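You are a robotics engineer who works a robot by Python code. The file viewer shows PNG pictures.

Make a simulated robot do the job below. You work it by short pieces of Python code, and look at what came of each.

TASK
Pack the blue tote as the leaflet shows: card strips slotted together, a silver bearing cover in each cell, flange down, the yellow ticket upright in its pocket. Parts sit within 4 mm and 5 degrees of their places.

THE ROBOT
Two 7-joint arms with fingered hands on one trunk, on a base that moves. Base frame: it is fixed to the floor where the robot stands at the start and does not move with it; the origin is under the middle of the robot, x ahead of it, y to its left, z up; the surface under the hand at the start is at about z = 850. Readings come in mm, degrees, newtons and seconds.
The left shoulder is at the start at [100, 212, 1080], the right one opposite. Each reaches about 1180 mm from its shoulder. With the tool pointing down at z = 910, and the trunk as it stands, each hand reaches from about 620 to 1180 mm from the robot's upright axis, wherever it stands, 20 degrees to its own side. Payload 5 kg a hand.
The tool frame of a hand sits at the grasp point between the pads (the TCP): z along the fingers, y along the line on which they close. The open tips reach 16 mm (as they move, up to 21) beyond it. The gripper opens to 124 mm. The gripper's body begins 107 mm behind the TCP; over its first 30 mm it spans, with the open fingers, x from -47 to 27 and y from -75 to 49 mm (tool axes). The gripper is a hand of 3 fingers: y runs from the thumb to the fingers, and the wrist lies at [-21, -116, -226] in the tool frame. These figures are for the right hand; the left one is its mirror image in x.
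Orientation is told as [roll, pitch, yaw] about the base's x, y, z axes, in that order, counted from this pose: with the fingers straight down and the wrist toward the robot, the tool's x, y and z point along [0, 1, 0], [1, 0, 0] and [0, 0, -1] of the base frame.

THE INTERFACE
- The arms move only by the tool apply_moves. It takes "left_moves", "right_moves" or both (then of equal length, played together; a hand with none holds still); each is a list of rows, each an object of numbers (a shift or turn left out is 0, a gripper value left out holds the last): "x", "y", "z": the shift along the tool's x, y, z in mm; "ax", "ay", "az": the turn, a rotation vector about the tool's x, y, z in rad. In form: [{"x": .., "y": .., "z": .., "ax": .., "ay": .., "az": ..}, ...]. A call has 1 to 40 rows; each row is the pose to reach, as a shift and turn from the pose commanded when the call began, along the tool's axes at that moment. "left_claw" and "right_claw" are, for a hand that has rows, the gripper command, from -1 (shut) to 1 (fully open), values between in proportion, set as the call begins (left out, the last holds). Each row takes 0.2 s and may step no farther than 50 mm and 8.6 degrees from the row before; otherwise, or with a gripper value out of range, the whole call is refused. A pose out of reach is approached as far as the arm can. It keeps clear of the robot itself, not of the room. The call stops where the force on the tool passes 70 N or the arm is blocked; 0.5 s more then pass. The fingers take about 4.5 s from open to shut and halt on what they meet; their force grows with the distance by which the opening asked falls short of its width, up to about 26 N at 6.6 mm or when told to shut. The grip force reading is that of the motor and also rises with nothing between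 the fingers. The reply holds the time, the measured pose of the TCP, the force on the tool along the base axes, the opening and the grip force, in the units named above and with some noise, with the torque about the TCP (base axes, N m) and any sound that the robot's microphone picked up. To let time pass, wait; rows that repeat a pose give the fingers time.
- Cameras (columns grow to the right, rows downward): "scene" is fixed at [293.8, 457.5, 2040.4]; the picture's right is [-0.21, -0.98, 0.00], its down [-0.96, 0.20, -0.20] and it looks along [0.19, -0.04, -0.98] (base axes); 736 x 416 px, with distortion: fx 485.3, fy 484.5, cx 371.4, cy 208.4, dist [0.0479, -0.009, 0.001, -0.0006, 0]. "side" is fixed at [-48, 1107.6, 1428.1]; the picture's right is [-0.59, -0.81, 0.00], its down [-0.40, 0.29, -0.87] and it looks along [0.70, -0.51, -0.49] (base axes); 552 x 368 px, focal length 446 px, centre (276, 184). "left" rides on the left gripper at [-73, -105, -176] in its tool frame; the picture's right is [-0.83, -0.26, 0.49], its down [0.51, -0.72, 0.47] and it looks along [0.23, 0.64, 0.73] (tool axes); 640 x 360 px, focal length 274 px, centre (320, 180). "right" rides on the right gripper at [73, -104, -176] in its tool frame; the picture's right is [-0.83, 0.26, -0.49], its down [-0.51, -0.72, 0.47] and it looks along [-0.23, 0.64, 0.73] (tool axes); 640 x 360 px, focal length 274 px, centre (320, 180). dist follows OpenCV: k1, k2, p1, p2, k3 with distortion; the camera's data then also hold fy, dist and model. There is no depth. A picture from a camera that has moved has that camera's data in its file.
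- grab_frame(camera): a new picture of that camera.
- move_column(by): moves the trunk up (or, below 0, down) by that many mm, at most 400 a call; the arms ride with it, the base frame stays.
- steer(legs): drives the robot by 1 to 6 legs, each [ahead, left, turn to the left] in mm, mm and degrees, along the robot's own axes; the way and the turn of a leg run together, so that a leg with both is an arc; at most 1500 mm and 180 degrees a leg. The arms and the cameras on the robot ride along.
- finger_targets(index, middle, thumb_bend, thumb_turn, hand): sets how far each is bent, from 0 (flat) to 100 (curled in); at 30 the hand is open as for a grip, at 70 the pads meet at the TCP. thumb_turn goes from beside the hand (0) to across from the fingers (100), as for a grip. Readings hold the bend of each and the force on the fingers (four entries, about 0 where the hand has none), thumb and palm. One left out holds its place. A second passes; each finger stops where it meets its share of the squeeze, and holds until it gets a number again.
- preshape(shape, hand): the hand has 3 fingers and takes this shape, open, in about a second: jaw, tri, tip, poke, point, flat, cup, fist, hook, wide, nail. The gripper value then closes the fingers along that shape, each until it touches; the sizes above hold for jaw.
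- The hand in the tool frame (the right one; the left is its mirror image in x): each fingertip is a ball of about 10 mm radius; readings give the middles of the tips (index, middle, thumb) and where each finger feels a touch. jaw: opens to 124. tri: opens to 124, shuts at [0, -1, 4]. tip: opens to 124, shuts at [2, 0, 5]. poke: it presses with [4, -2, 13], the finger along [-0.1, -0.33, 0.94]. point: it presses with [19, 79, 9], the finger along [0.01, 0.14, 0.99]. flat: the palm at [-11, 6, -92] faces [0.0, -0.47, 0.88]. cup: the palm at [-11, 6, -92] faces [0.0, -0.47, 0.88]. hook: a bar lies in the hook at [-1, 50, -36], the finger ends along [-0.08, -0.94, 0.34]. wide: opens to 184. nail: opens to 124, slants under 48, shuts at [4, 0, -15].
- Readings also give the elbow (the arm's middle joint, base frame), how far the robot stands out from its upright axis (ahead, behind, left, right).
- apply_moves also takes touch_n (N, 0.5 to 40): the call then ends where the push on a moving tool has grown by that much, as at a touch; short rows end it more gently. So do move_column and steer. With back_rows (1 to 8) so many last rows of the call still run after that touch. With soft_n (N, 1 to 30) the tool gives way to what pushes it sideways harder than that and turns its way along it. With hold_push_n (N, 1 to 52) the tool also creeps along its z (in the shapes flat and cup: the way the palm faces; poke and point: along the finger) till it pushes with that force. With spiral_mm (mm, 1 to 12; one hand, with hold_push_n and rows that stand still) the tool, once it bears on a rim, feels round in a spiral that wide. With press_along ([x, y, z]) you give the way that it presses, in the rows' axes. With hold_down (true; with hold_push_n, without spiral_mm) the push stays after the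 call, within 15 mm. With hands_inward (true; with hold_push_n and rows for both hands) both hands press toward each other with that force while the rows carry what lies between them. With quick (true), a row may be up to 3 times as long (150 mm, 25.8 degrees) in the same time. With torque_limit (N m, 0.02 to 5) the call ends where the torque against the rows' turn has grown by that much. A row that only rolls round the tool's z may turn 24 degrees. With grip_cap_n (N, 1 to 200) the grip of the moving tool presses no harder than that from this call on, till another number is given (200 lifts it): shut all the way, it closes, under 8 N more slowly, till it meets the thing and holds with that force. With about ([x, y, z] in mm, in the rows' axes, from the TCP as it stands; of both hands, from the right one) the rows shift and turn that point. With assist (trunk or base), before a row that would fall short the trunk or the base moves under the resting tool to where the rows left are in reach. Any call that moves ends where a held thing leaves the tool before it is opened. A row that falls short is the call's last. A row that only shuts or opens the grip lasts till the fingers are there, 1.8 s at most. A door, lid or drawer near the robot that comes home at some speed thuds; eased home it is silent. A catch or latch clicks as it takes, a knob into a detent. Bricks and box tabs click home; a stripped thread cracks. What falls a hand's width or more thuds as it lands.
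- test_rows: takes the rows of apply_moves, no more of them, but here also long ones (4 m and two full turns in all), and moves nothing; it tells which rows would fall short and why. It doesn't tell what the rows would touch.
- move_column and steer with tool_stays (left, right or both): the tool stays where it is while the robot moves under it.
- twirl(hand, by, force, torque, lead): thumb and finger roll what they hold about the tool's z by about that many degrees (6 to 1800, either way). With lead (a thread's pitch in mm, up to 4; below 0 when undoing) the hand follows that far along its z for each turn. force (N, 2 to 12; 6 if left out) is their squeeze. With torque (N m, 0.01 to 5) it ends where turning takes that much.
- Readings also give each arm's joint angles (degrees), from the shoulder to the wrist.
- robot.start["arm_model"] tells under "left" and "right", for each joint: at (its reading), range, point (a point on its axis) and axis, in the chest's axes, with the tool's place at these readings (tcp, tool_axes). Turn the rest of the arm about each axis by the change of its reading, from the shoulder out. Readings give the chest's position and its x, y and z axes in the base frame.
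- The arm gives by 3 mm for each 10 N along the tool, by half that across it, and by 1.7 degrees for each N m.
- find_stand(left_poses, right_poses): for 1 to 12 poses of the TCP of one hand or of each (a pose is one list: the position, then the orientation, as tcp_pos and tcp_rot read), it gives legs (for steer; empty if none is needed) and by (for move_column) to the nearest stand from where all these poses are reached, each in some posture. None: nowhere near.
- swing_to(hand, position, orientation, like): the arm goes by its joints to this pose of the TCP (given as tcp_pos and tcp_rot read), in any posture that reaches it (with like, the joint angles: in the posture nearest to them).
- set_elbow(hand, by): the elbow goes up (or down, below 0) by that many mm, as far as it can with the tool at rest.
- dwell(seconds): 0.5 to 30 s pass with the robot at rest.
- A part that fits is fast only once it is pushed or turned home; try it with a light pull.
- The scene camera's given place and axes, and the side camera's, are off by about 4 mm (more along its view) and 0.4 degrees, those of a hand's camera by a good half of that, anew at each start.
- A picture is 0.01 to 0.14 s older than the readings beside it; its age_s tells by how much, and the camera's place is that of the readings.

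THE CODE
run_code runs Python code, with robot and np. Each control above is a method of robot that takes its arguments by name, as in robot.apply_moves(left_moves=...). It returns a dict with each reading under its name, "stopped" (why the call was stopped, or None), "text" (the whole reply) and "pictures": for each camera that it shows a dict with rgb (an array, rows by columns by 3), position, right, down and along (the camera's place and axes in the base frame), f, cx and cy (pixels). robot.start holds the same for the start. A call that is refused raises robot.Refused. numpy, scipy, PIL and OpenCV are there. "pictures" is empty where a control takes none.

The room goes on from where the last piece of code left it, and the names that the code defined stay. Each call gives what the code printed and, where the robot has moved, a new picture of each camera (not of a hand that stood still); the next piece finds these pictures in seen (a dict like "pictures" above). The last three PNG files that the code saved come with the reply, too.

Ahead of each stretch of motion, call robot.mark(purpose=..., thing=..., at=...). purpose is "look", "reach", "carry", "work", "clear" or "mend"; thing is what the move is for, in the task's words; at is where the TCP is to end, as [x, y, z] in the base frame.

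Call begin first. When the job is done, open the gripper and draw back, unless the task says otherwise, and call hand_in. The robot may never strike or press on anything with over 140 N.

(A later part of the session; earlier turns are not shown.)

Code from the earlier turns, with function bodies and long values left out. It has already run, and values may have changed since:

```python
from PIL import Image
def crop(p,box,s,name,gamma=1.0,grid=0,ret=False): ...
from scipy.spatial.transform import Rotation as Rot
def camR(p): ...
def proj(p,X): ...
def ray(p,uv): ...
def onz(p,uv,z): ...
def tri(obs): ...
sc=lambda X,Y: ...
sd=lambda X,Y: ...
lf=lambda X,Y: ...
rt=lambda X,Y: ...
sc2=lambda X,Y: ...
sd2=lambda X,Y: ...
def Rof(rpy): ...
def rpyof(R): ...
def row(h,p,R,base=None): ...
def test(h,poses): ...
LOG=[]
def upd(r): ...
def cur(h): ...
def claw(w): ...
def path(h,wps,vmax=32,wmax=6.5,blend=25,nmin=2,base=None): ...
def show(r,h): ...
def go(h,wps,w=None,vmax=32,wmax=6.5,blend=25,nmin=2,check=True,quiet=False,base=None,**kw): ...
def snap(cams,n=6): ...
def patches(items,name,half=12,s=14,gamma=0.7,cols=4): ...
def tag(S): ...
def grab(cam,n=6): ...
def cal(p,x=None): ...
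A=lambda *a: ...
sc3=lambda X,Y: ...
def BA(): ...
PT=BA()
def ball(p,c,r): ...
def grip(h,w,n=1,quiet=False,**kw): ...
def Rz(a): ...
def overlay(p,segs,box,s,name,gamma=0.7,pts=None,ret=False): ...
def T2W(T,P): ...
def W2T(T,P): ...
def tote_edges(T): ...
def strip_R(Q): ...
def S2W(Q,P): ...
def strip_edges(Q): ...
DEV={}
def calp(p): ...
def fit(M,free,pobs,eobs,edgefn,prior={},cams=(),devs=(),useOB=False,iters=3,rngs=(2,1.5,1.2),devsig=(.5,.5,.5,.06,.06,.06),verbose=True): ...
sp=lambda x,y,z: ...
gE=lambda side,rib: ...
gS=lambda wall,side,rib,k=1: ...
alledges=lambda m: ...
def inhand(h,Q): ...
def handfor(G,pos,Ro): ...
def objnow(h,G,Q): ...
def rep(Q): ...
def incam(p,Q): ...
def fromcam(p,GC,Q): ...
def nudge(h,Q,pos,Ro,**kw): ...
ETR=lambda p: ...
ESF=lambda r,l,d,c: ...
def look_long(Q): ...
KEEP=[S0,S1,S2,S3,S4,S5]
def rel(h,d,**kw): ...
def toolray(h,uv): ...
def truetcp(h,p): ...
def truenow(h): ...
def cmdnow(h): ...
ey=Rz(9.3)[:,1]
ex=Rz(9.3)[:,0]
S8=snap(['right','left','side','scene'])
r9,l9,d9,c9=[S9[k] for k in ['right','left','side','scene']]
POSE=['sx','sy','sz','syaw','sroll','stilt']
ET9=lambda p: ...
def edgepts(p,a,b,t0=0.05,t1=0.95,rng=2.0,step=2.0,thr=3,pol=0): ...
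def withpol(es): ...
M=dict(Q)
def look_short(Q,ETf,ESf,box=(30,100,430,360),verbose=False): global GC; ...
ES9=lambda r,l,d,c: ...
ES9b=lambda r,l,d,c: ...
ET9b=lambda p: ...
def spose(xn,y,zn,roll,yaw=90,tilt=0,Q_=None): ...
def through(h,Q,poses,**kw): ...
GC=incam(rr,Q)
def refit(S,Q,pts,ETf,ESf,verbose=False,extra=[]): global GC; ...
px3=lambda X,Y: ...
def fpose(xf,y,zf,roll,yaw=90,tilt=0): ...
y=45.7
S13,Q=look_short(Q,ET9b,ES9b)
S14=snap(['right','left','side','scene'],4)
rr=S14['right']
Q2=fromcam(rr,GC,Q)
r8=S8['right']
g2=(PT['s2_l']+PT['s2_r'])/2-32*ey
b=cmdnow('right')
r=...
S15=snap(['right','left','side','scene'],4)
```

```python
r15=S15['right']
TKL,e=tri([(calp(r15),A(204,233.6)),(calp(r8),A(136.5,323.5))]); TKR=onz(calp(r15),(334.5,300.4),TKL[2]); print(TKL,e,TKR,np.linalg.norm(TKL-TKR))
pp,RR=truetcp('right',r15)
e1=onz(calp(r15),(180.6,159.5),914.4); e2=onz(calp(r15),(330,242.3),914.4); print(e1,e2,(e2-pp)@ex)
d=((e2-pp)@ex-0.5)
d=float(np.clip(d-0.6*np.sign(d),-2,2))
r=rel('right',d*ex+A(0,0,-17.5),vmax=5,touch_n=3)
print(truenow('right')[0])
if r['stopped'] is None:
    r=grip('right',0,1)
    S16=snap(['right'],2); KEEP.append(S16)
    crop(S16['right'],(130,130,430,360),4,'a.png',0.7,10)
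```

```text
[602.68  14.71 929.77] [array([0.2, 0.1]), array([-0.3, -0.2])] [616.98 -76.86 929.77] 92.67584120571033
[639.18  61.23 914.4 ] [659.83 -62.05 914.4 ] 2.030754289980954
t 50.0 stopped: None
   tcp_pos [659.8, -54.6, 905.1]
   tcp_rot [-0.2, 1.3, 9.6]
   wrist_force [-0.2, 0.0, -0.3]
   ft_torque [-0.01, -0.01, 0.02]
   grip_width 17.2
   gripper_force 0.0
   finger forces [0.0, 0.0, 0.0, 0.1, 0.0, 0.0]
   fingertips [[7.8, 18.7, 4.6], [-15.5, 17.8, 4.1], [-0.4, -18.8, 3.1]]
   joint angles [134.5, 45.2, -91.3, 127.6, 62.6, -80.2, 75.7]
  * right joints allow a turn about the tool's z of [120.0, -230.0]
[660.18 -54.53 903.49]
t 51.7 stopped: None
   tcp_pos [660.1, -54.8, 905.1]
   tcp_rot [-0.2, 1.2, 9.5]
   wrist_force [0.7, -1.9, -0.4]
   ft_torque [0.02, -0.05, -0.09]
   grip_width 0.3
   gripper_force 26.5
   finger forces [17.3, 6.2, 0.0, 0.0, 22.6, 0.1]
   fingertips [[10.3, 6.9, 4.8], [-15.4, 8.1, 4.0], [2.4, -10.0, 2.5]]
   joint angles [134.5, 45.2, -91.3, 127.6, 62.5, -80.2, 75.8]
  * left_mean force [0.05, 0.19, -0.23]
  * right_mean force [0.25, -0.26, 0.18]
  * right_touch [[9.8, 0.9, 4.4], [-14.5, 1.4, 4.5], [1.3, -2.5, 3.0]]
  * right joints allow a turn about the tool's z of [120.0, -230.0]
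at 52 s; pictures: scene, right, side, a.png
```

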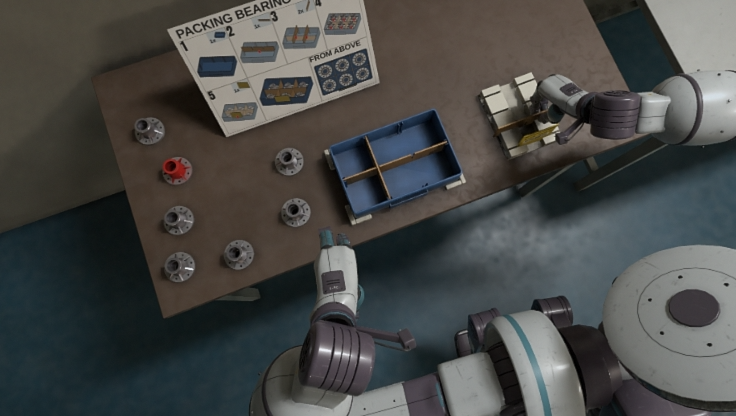

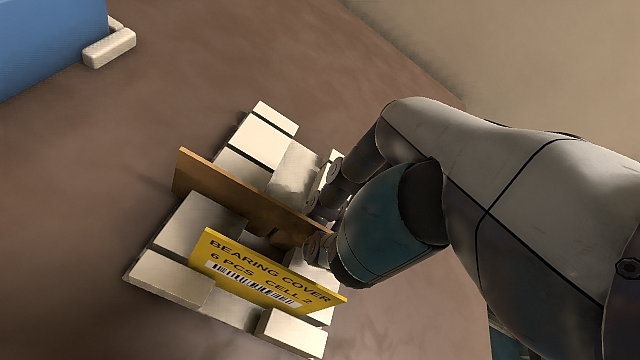

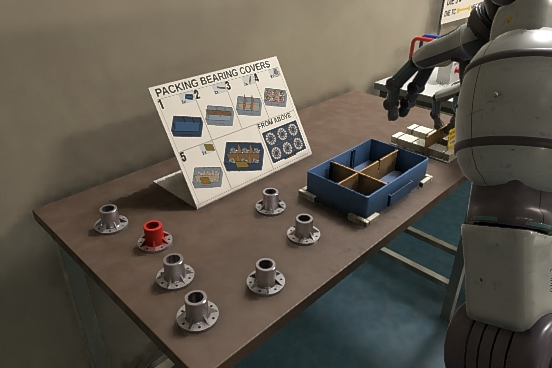

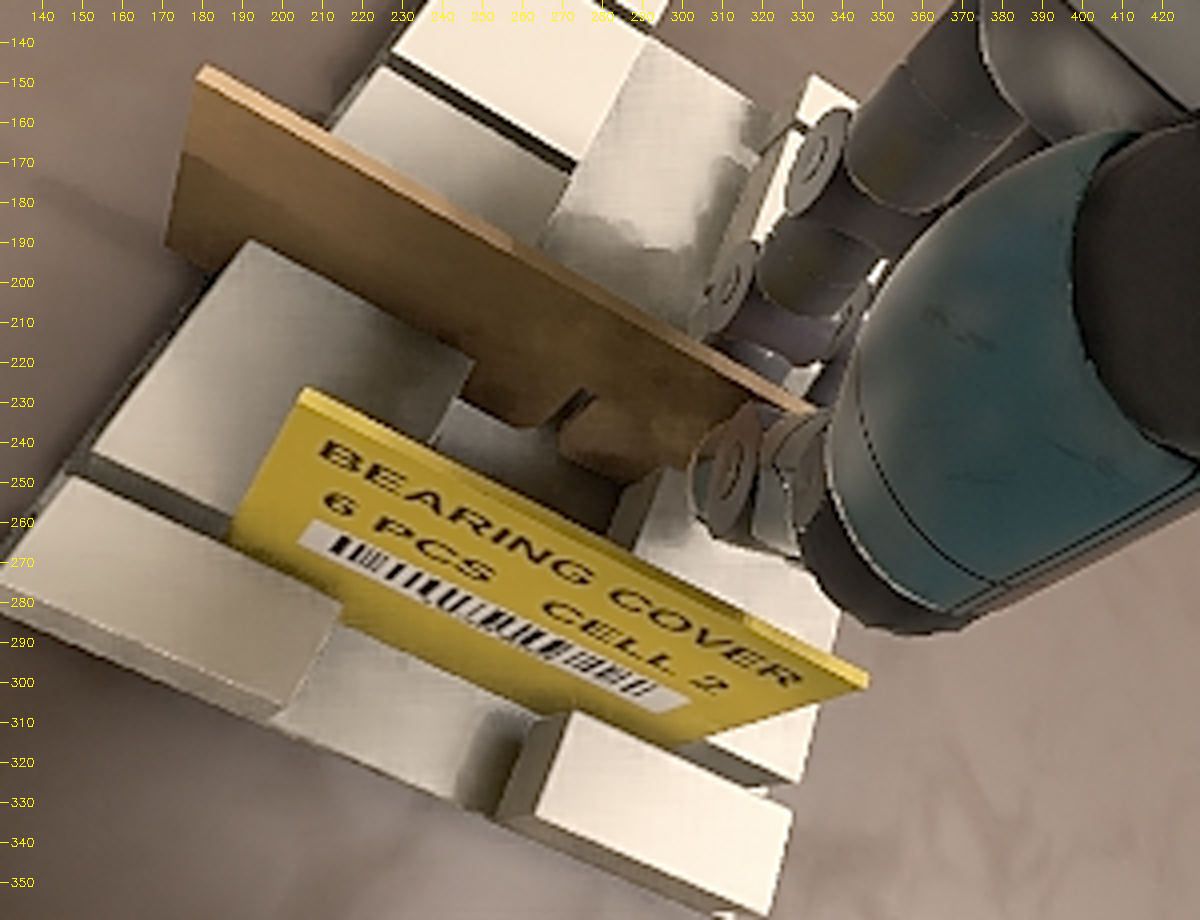

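```python
b=cmdnow('right')
hv=T2W(M,[31,-45.7,978])[0]
robot.mark(purpose='carry',thing='second short card strip',at=[float(hv[0]),float(hv[1]),901])
r=go('right',[[b[0][0],b[0][1],1015,0,1.2,9.5],[hv[0]+4,hv[1]-30,1010,0,-3,99.2],[hv[0],hv[1],979,0,-3,99.2]],blend=[38,25],base=b,vmax=30,wmax=7)
print(truenow('right')[0],hv)
S17=snap(['right','left','side','scene']); KEEP.append(S17)
crop(S17['right'],(30,60,430,360),3,'a.png',0.6,10)
crop(S17['left'],(370,20,540,190),6,'b.png',0.7,10)
Image.fromarray(np.hstack([crop(S17['side'],(340,105,440,205),7,None,0.7,10,True),crop(S17['scene'],(370,100,470,200),7,None,0.7,10,True)])).save('c.png')
```

```text
t 56.2 stopped: None
   tcp_pos [651.7, 285.6, 979.8]
   tcp_rot [-0.1, -3.3, 99.1]
   wrist_force [0.0, -0.4, -0.5]
   ft_torque [-0.03, -0.04, 0.0]
   grip_width 0.4
   gripper_force 26.0
   finger forces [17.2, 6.6, 0.0, 0.0, 23.8, 0.0]
   fingertips [[3.9, 8.2, 4.2], [-15.8, 7.7, 4.1], [-0.5, -8.9, 1.6]]
   joint angles [127.2, 9.1, -76.5, 88.2, 104.1, -65.7, -21.1]
  * right_touch [[3.7, 1.3, 4.0], [-14.2, 1.1, 2.9], [-1.5, -1.8, 3.0]]
  * right joints allow a turn about the tool's z of [200.0, -140.0]
[652.44 284.57 978.73] [651.24 284.55 978.  ]
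at 56 s; pictures: scene, right, side, a.png, b.png, c.png
```

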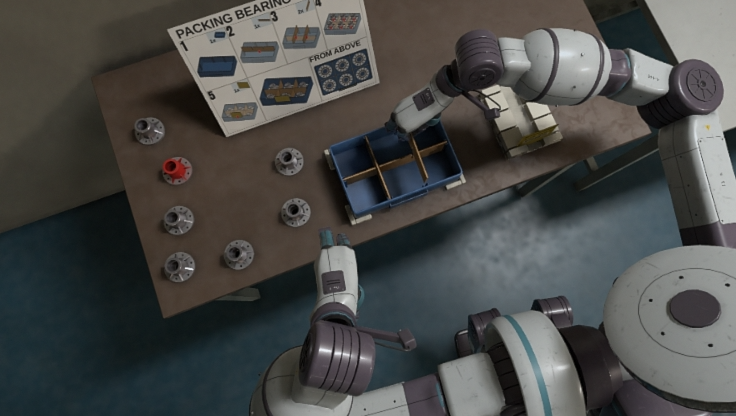

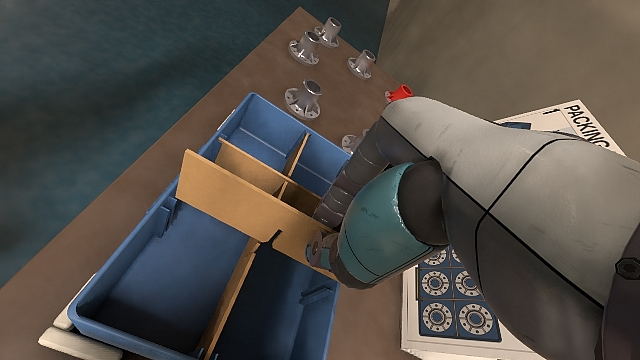

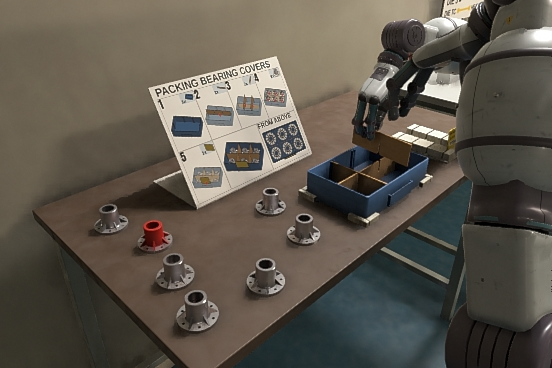

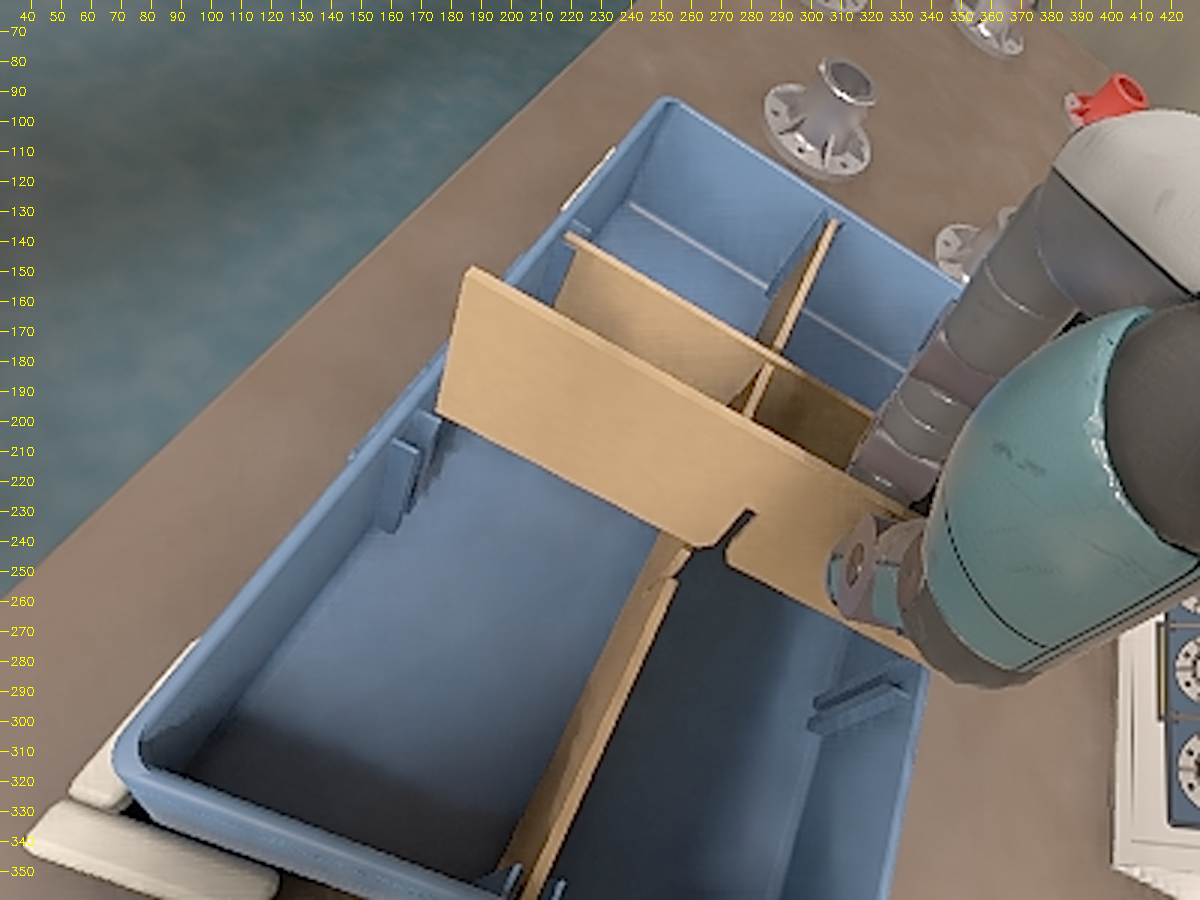

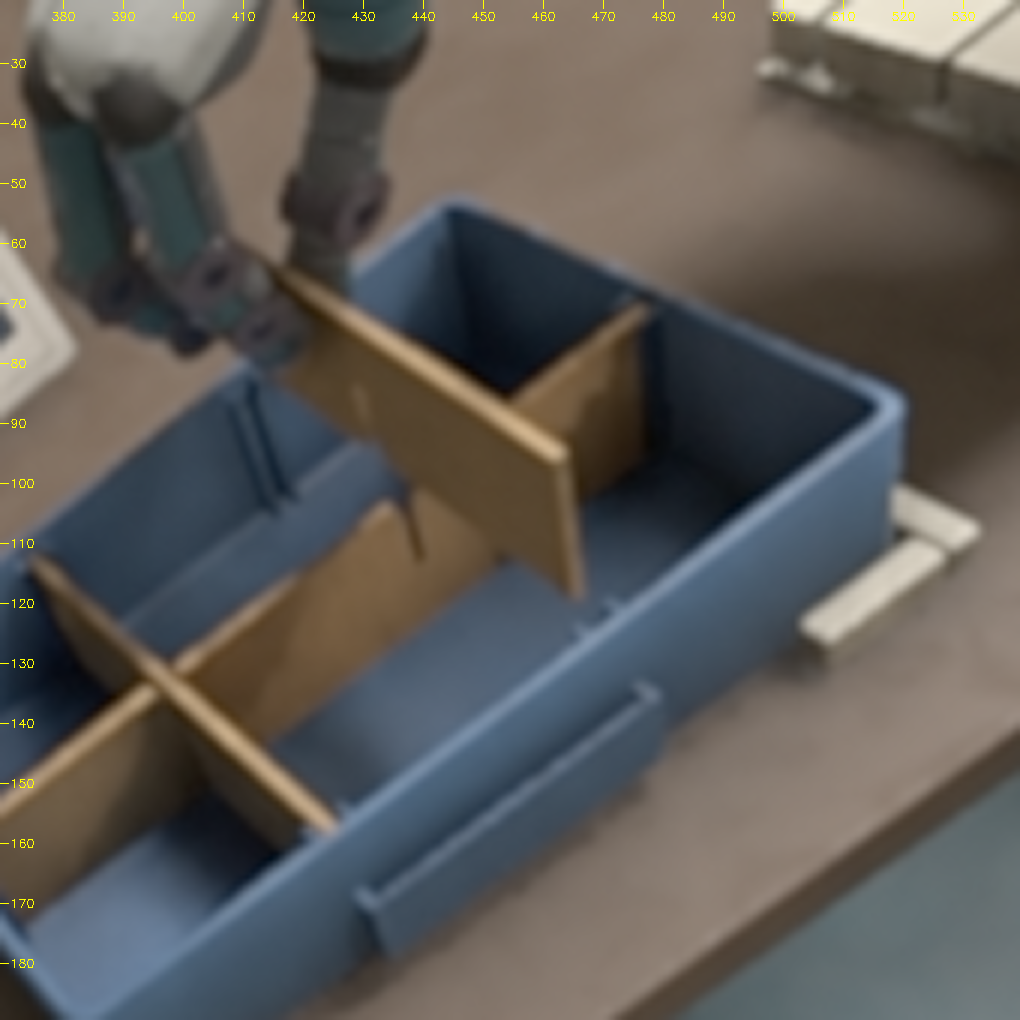

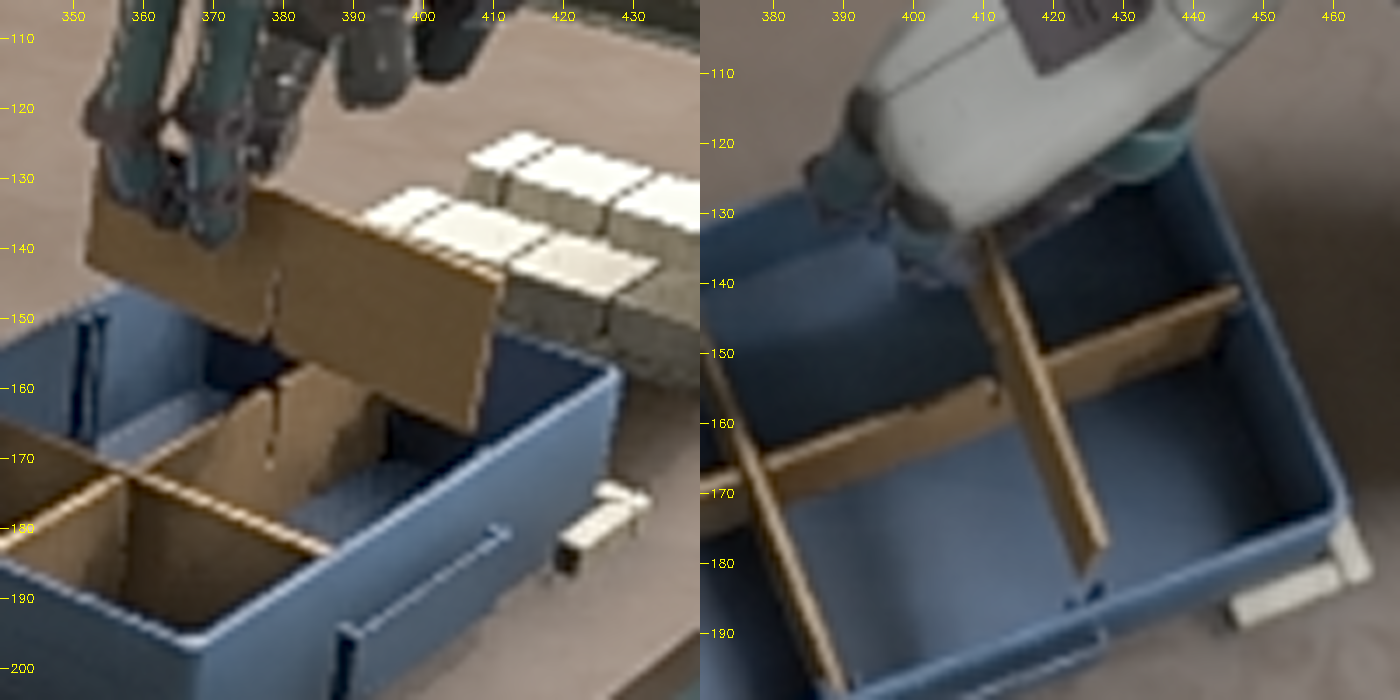

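```python
rr,l,d,c=[S17[k] for k in ['right','left','side','scene']]
DEV[id(l)]=DEV[id(l9)]
ET17=lambda p:[(p,'oN',.72,.9),(p,'oN',.25,.36),(p,'oL',.06,.4),(p,'iL',.06,.4),(p,'oF',.72,.9),(p,'iN',.72,.9),(p,'iR',.08,.35)]
fit(dict(M),[],[],withpol(ET17(rr)),alledges,devs=[rr],rngs=(2.2,1.5,1.2),devsig=(1,1,1,.06,.06,.06)); print(DEV[id(rr)])
Q=dict(M); cc=T2W(M,[5,-45.7,990])[0]; Q.update(sx=cc[0],sy=cc[1],sz=cc[2],syaw=99,sroll=-1,stilt=1)
p6=lambda X,Y:(30+X/3,60+Y/3)
extra=[(l,sp(0,1,0),A(370+561/6,20+462/6),.5),(l,sp(0,1,1),A(370+578/6,20+598/6),.6),(d,sp(1,1,1),A(340+470/7,105+433/7),.5),(d,sp(1,-1,1),A(340+85/7,105+261/7),.5),(c,sp(0,1,0),A(370+403/7,100+548/7),.5),(c,sp(1,1,1),A(370+381/7,100+578/7),.6)]
Q=fit(Q,POSE,extra+[(rr,sp(0,1,0),A(*p6(469,270)),.4),(rr,sp(-1,1,1),A(*p6(435,412)),.4)],[],None); rep(Q)
Q=refit(S17,Q,[p6(469,270),p6(435,412),p6(750,511)],ET17,ES9,True,extra)
```

```text
edge right oN 37 -0.08 0.09
  edge right oN 10 0.02 0.12
  edge right oL 23 0.17 0.04
  edge right iL 23 -0.18 0.05
  edge right oF 27 0.01 0.03
  edge right iN 37 0.05 0.06
  edge right iR 39 -0.00 0.11
{}
[ 0.42  0.01  0.62 -0.   -0.01 -0.  ]
  pt left [463.5  97. ] [-0.42 -0.54]
  pt left [466.33 119.67] [0.18 0.12]
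  pt side [407.14 166.86] [-0.51  0.11]
  pt side [352.14 142.29] [0.15 0.31]
  pt scene [427.57 178.29] [-0.06 -0.24]
  pt scene [424.43 182.57] [-0.22  0.62]
  pt right [186.33 150.  ] [-0.2  -0.19]
  pt right [175.   197.33] [0.1  0.24]
{'sx': '622.55+-0.39', 'sy': '281.55+-1.17', 'sz': '988.45+-0.64', 'syaw': '96.59+-0.74', 'sroll': '-3.01+-0.37', 'stilt': '1.65+-0.53'}
bottom ends / top mid in tote [[-79.6, -42.3, 924.2], [90.1, -49.6, 933.2], [2.2, -44.1, 988.4]] roll,tilt,yaw [-3.01  1.65 87.43]
{'sx': '622.44+-0.31', 'sy': '281.82+-0.57', 'sz': '988.45+-0.54', 'syaw': '96.74+-0.37', 'sroll': '-3.04+-0.34', 'stilt': '1.67+-0.48'}
  pt right [186.33 150.  ] [-0.19 -0.1 ]
  pt right [175.   197.33] [ 0.09 -0.12]
  pt right [280.   230.33] [ 0.59 -0.33]
  pt left [463.5  97. ] [-0.22 -0.93]
  pt left [466.33 119.67] [0.24 0.06]
  pt side [407.14 166.86] [-0.42  0.02]
  pt side [352.14 142.29] [-0.33  0.73]
  pt scene [427.57 178.29] [ 0.14 -0.39]
  pt scene [424.43 182.57] [-0.18  0.67]
  edge right oN 37 -0.10 0.08
  edge right oN 10 -0.01 0.11
  edge right oL 23 0.13 0.05
  edge right iL 23 -0.21 0.05
  edge right oF 27 -0.07 0.03
  edge right iN 37 0.02 0.06
  edge right iR 39 -0.10 0.11
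  edge right sTf 54 0.10 0.07
  edge right sTf 13 -0.04 0.08
  edge right sBn 33 0.06 0.10
  edge right sBn 15 0.10 0.08
  edge right sLn 16 0.11 0.13
  edge side sBf 10 0.04 0.15
  edge side sRf 3 0.15 0.15
  edge side sTn 6 0.39 0.23
  edge scene sTn 9 -0.13 0.04
  edge scene sTn 4 -0.14 0.02
  edge left sBf 5 0.01 0.13
  edge left sLn 4 0.42 0.05
{'sx': '622.59+-0.20', 'sy': '282.19+-0.19', 'sz': '988.37+-0.23', 'syaw': '97.36+-0.13', 'sroll': '-2.73+-0.19', 'stilt': '1.24+-0.16'}
bottom ends / top mid in tote [[-79.8, -42.3, 924.6], [90.1, -47.4, 932.7], [2.3, -43.5, 988.4]] roll,tilt,yaw [-2.73  1.24 88.2 ]
at 56 s; pictures: a.png, b.png
```

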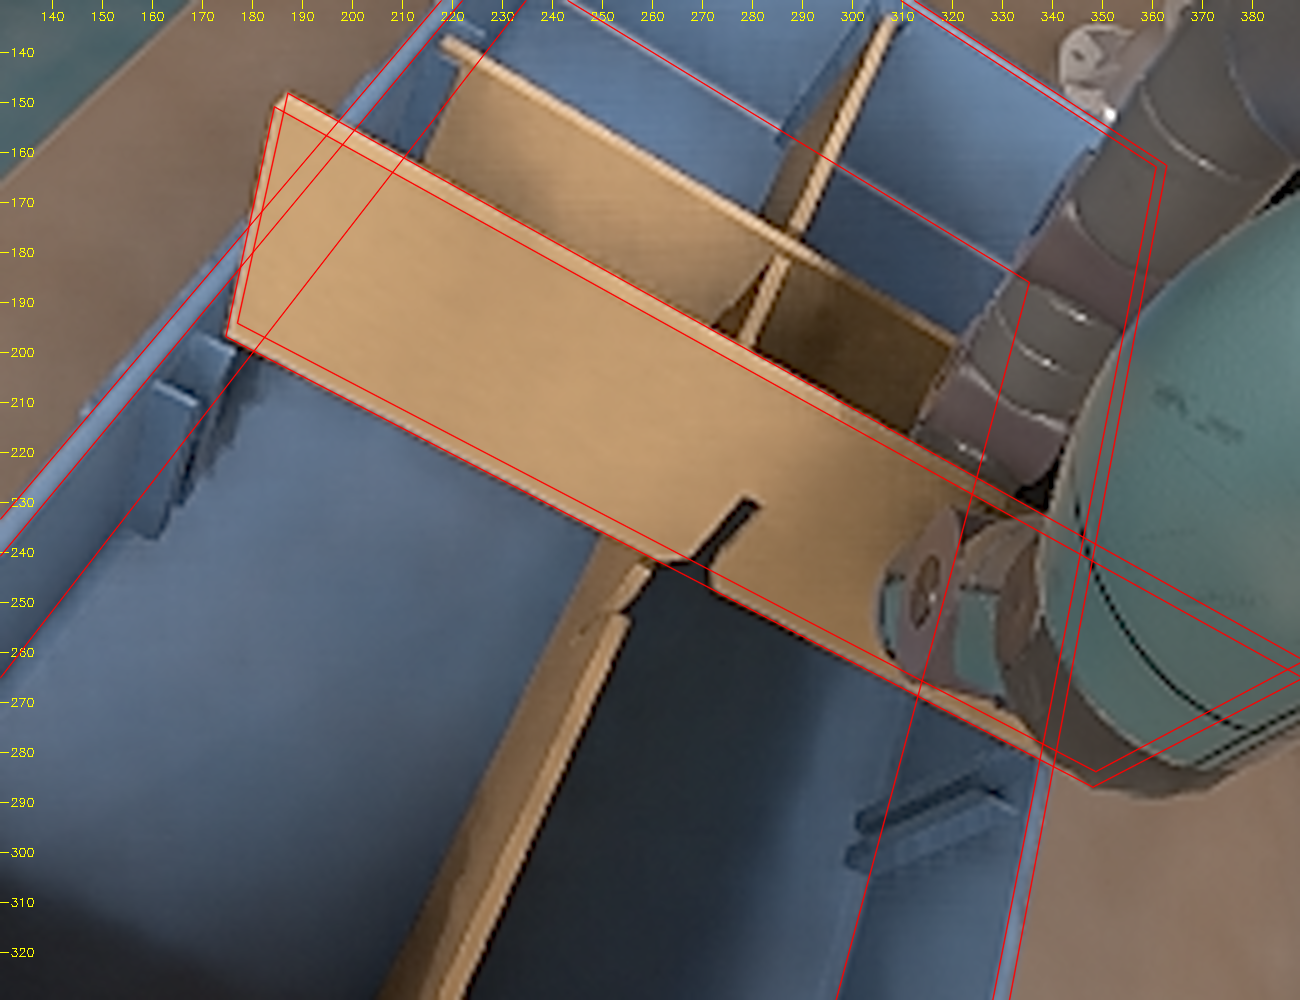

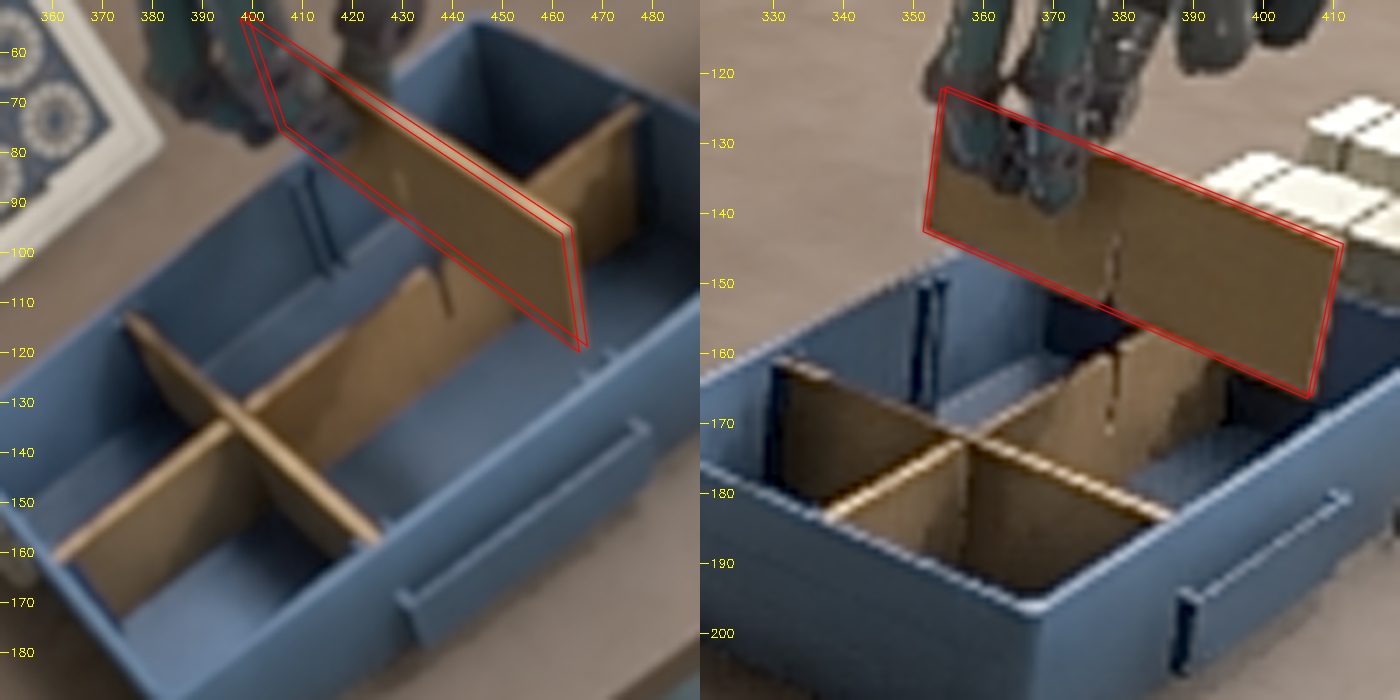

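```python
y=-45.7
r=through('right',Q,[spose(-82.8,y,920.5,-2),spose(-83,y,915.5,-2)],vmax=3,wmax=1.3,blend=2,check=False,touch_n=3)
S18,Q=look_short(Q,ET17,ES9,box=(30,60,430,360))
```

```text
t 57.6 stopped: None
   tcp_pos [650.1, 283.9, 967.8]
   tcp_rot [0.5, -4.2, 100.7]
   wrist_force [0.8, -0.1, 0.0]
   ft_torque [0.02, 0.02, -0.02]
   grip_width 0.0
   gripper_force 26.0
   finger forces [15.9, 7.7, 0.0, 0.0, 23.7, 0.0]
   fingertips [[12.1, 6.4, 5.0], [-15.9, 8.9, 3.9], [2.7, -10.5, 3.2]]
   joint angles [125.5, 9.4, -76.0, 88.3, 104.7, -65.6, -23.4]
  * right_touch [[11.3, -0.3, 3.9], [-15.7, 2.4, 3.2], [2.1, -1.7, 2.1]]
  * right joints allow a turn about the tool's z of [210.0, -140.0]
{}
bottom ends / top mid in tote [[-82.2, -45.5, 915.2], [87.9, -45.9, 921.3], [0.7, -45.6, 978.0]] roll,tilt,yaw [-2.04  0.14 89.84]
{'sx': '622.88+-0.23', 'sy': '277.61+-0.25', 'sz': '980.01+-0.27', 'syaw': '100.41+-0.26', 'sroll': '1.44+-0.35', 'stilt': '-0.41+-0.29'}
bottom ends / top mid in tote [[-84.6, -49.5, 922.3], [85.4, -45.8, 918.1], [1.9, -48.0, 980.0]] roll,tilt,yaw [ 1.44 -0.41 91.25]
[-1.   -0.4   0.52  0.03 -0.02 -0.01]
at 58 s; pictures: scene, right, side, a.png, b.png
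```

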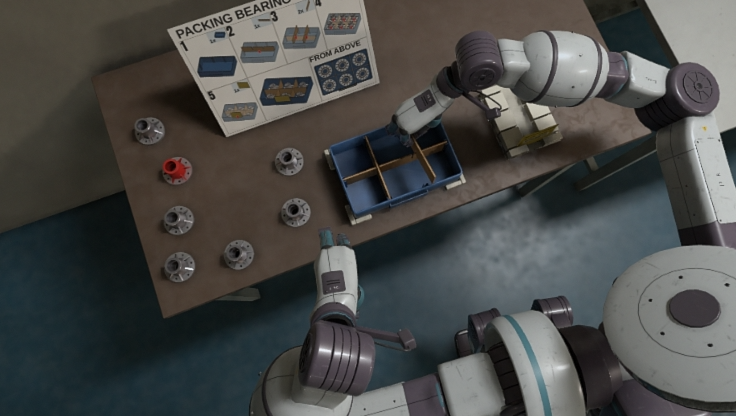

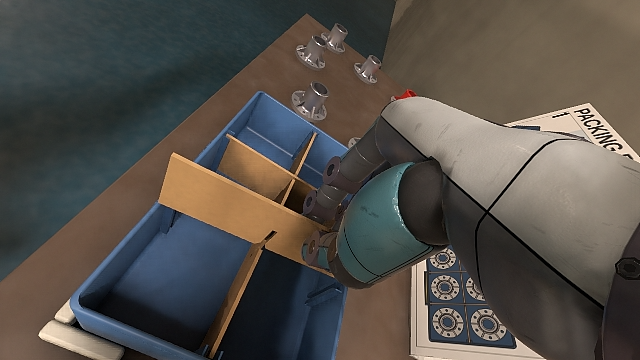

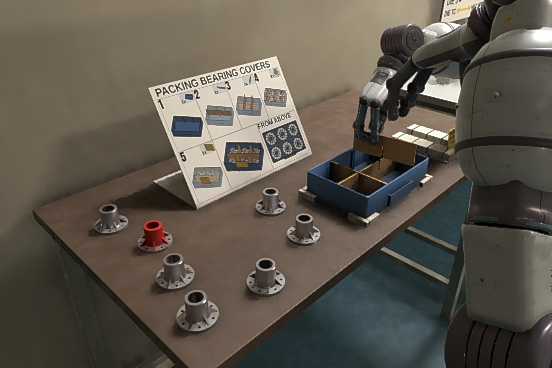

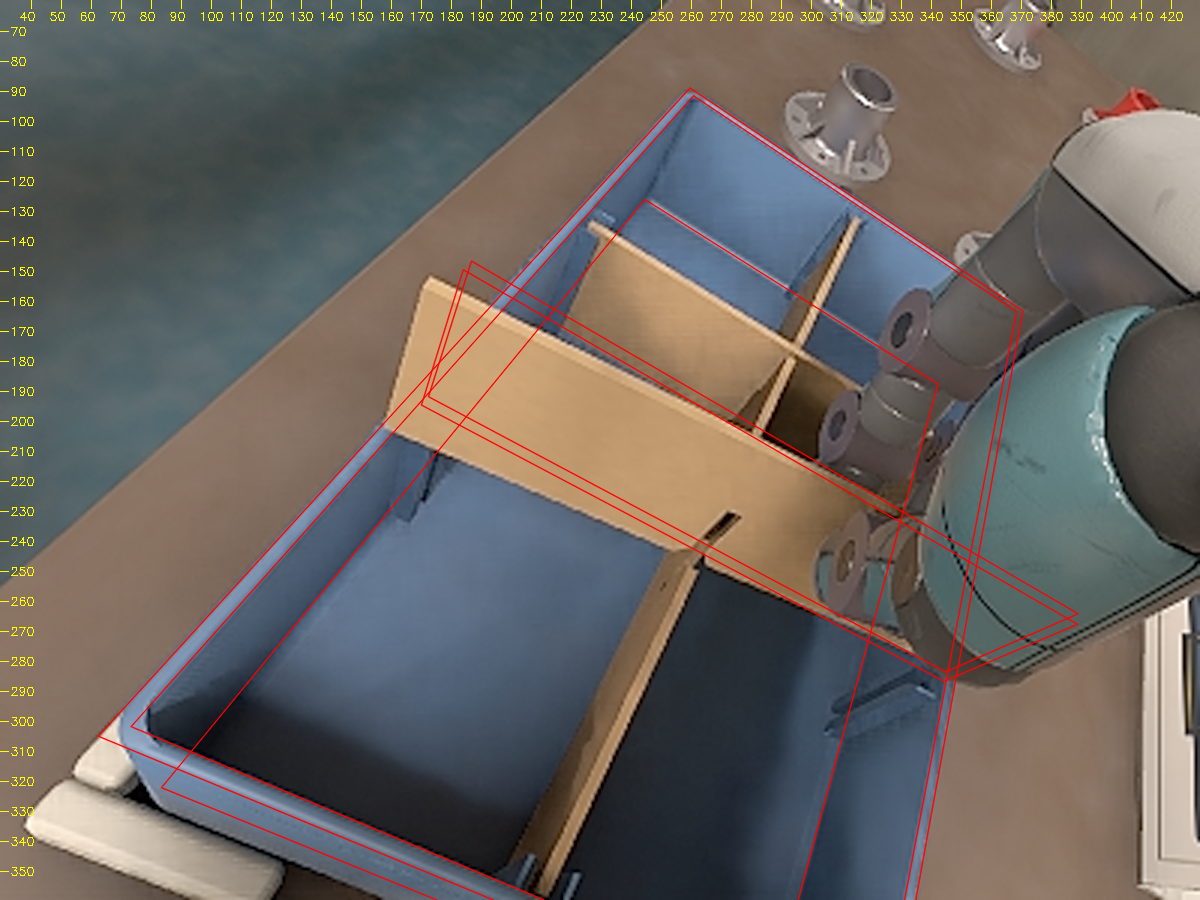

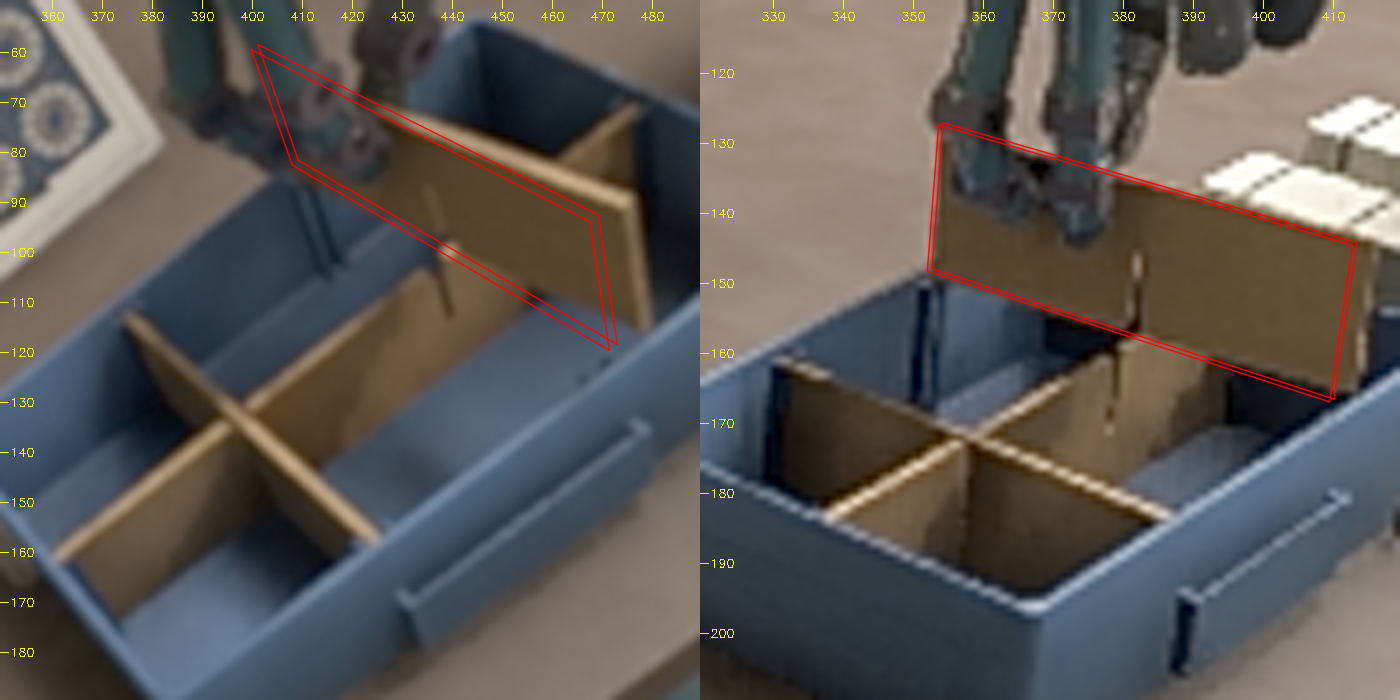

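```python
GC17=incam(S17['right'],fromcam(S17['right'],GC,Q)) 
rr,l,d,c=[S18[k] for k in ['right','left','side','scene']]
extra=[(l,sp(0,1,0),A(350+629/5,50+209/5),.5),(l,sp(0,1,1),A(350+646/5,50+330/5),.6),(d,sp(1,1,1),A(320+655/7,110+393/7),.5),(d,sp(1,-1,1),A(320+231/7,110+273/7),.7)]
Q=fit(Q,POSE,extra+[(rr,sp(0,1,0),A(*p6(428,280)),.4),(rr,sp(-1,1,1),A(*p6(381,426)),.4)],[],None); rep(Q)
Q=refit(S18,Q,[p6(428,280),p6(381,426),p6(736,514)],ET17,ES9,True,extra)
print(LOG[-1])
```

```text
pt left [475.8  91.8] [-0.61 -0.99]
  pt left [479.2 116. ] [0.45 0.37]
  pt side [413.57 166.14] [-0.12  0.31]
  pt side [353. 149.] [0.47 0.7 ]
  pt right [172.67 153.33] [-0.16 -0.14]
  pt right [157. 202.] [0.18 0.15]
{'sx': '619.57+-0.67', 'sy': '274.58+-2.11', 'sz': '979.46+-0.84', 'syaw': '104.41+-1.46', 'sroll': '1.85+-0.37', 'stilt': '1.49+-0.52'}
bottom ends / top mid in tote [[-88.3, -59.9, 922.4], [81.0, -44.5, 916.9], [-1.9, -50.5, 979.5]] roll,tilt,yaw [ 1.85  1.49 95.25]
{'sx': '619.46+-0.33', 'sy': '275.28+-0.60', 'sz': '979.91+-0.67', 'syaw': '105.02+-0.42', 'sroll': '1.77+-0.38', 'stilt': '1.38+-0.50'}
  pt right [172.67 153.33] [-0.34  0.45]
  pt right [157. 202.] [0.55 0.35]
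  pt right [275.33 231.33] [-0.31 -0.18]
  pt left [475.8  91.8] [-0.35 -1.55]
  pt left [479.2 116. ] [0.38 0.07]
  pt side [413.57 166.14] [-0.17  0.12]
  pt side [353. 149.] [-0.15  0.81]
  edge right oN 39 -0.04 0.12
  edge right oN 10 -0.11 0.02
  edge right oL 23 0.20 0.05
  edge right iL 23 -0.16 0.04
  edge right oF 27 -0.08 0.08
  edge right iN 37 0.06 0.10
  edge right iR 40 -0.09 0.10
  edge right sTf 57 -0.10 0.08
  edge right sTf 13 0.04 0.07
  edge right sBn 35 0.03 0.08
  edge right sBn 15 0.01 0.06
  edge right sLn 17 0.15 0.08
  edge side sBf 10 -0.02 0.19
  edge side sRf 3 0.09 0.18
  edge side sTn 7 0.09 0.40
  edge scene sTn 9 0.00 0.06
  edge scene sTn 4 -0.03 0.05
  edge left sBf 6 0.09 0.11
  edge left sLn 5 0.49 0.05
{'sx': '619.53+-0.17', 'sy': '275.41+-0.18', 'sz': '979.96+-0.23', 'syaw': '105.44+-0.14', 'sroll': '1.75+-0.20', 'stilt': '0.96+-0.15'}
bottom ends / top mid in tote [[-88.0, -60.1, 922.8], [81.1, -41.6, 917.6], [-1.8, -49.7, 980.0]] roll,tilt,yaw [ 1.75  0.96 96.28]
{'stopped': None, 'text': "time: 57.6\nleft_tcp_pos: [348.1, 490.0, 1156.2]\nleft_tcp_rot: [0.1, 0.0, 0.0]\nleft_wrist_force: [0.1, -0.4, -0.4]\nleft_ft_torque: [0.0, 0.02, 0.0]\nleft_grip_width: 123.7\nleft_gripper_force: 0.0\nleft_shape: jaw\nleft_bend: [30.0, 30.0, 30.0, 97.0]\nleft_finger forces: [0.0, 0.1, 0.0, 0.1, 0.1, 0.0]\nleft_fingertips: [[-9.0, 71.1, 3.8], [16.0, 71.0, 5.1], [-0.1, -71.6, 2.7]]\nleft_joint angles: [10.6, 76.2, 92.0, 131.4, 104.8, -115.2, 30.9]\nleft_elbow: [63.5, 685.7, 1008.1]\nright_tcp_pos: [650.1, 283.9, 967.8]\nright_tcp_rot: [0.5, -4.2, 100.7]\nright_wrist_force: [0.8, -0.1, 0.0]\nright_ft_torque: [0.02, 0.02, -0.02]\nright_grip_width: 0.0\nright_gripper_force: 26.0\nright_shape: jaw\nright_bend: [70.0, 70.0, 69.0, 100.0]\nright_finger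 forces: [15.9, 7.7, 0.0, 0.0, 23.7, 0.0]\nright_fingertips: [[12.1, 6.4, 5.0], [-15.9, 8.9, 3.9], [2.7, -10.5, 3.2]]\nright_touch: [[11.3, -0.3, 3.9], [-15.7, 2.4, 3.2], [2.1, -1.7, 2.1]]\nright_joint angles: [125.5, 9.4, -76.0, 88.3, 104.7, -65.6, -23.4]\nright_elbow: [577.5, -254.4, 1079.2]\nright joints allow a turn about the tool's z of: [210.0, -140.0]\ntrunk travel left (down, up): [-265.0, 298.0]\nrobot x, y, heading: [-5.3, -0.6, -0.1]\nstands out: [770.0, 298.0, 763.0, 334.0]\nchest position: [85.1, 1.3, 1090.7]\nchest axes: [[0.8037, 0.0, -0.595], [0.0, 1.0, 0.0], [0.595, 0.0, 0.8037]]", 'time': 57.6, 'left_tcp_pos': [348.1, 490.0, 1156.2], 'left_tcp_rot': [0.1, 0.0, 0.0], 'left_wrist_force': [0.1, -0.4, -0.4], 'left_ft_torque': [0.0, 0.02, 0.0], 'left_grip_width': 123.7, 'left_gripper_force': 0.0, 'left_shape': 'jaw', 'left_bend': [30.0, 30.0, 30.0, 97.0], 'left_finger forces': [0.0, 0.1, 0.0, 0.1, 0.1, 0.0], 'left_fingertips': [[-9.0, 71.1, 3.8], [16.0, 71.0, 5.1], [-0.1, -71.6, 2.7]], 'left_joint angles': [10.6, 76.2, 92.0, 131.4, 104.8, -115.2, 30.9], 'left_elbow': [63.5, 685.7, 1008.1], 'right_tcp_pos': [650.1, 283.9, 967.8], 'right_tcp_rot': [0.5, -4.2, 100.7], 'right_wrist_force': [0.8, -0.1, 0.0], 'right_ft_torque': [0.02, 0.02, -0.02], 'right_grip_width': 0.0, 'right_gripper_force': 26.0, 'right_shape': 'jaw', 'right_bend': [70.0, 70.0, 69.0, 100.0], 'right_finger forces': [15.9, 7.7, 0.0, 0.0, 23.7, 0.0], 'right_fingertips': [[12.1, 6.4, 5.0], [-15.9, 8.9, 3.9], [2.7, -10.5, 3.2]], 'right_touch': [[11.3, -0.3, 3.9], [-15.7, 2.4, 3.2], [2.1, -1.7, 2.1]], 'right_joint angles': [125.5, 9.4, -76.0, 88.3, 104.7, -65.6, -23.4], 'right_elbow': [577.5, -254.4, 1079.2], "right joints allow a turn about the tool's z of": [210.0, -140.0], 'trunk travel left (down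, up)': [-265.0, 298.0], 'robot x, y, heading': [-5.3, -0.6, -0.1], 'stands out': [770.0, 298.0, 763.0, 334.0], 'chest position': [85.1, 1.3, 1090.7], 'chest axes': [[0.8037, 0.0, -0.595], [0.0, 1.0, 0.0], [0.595, 0.0, 0.8037]]}
at 58 s; pictures: a.png, b.png
```

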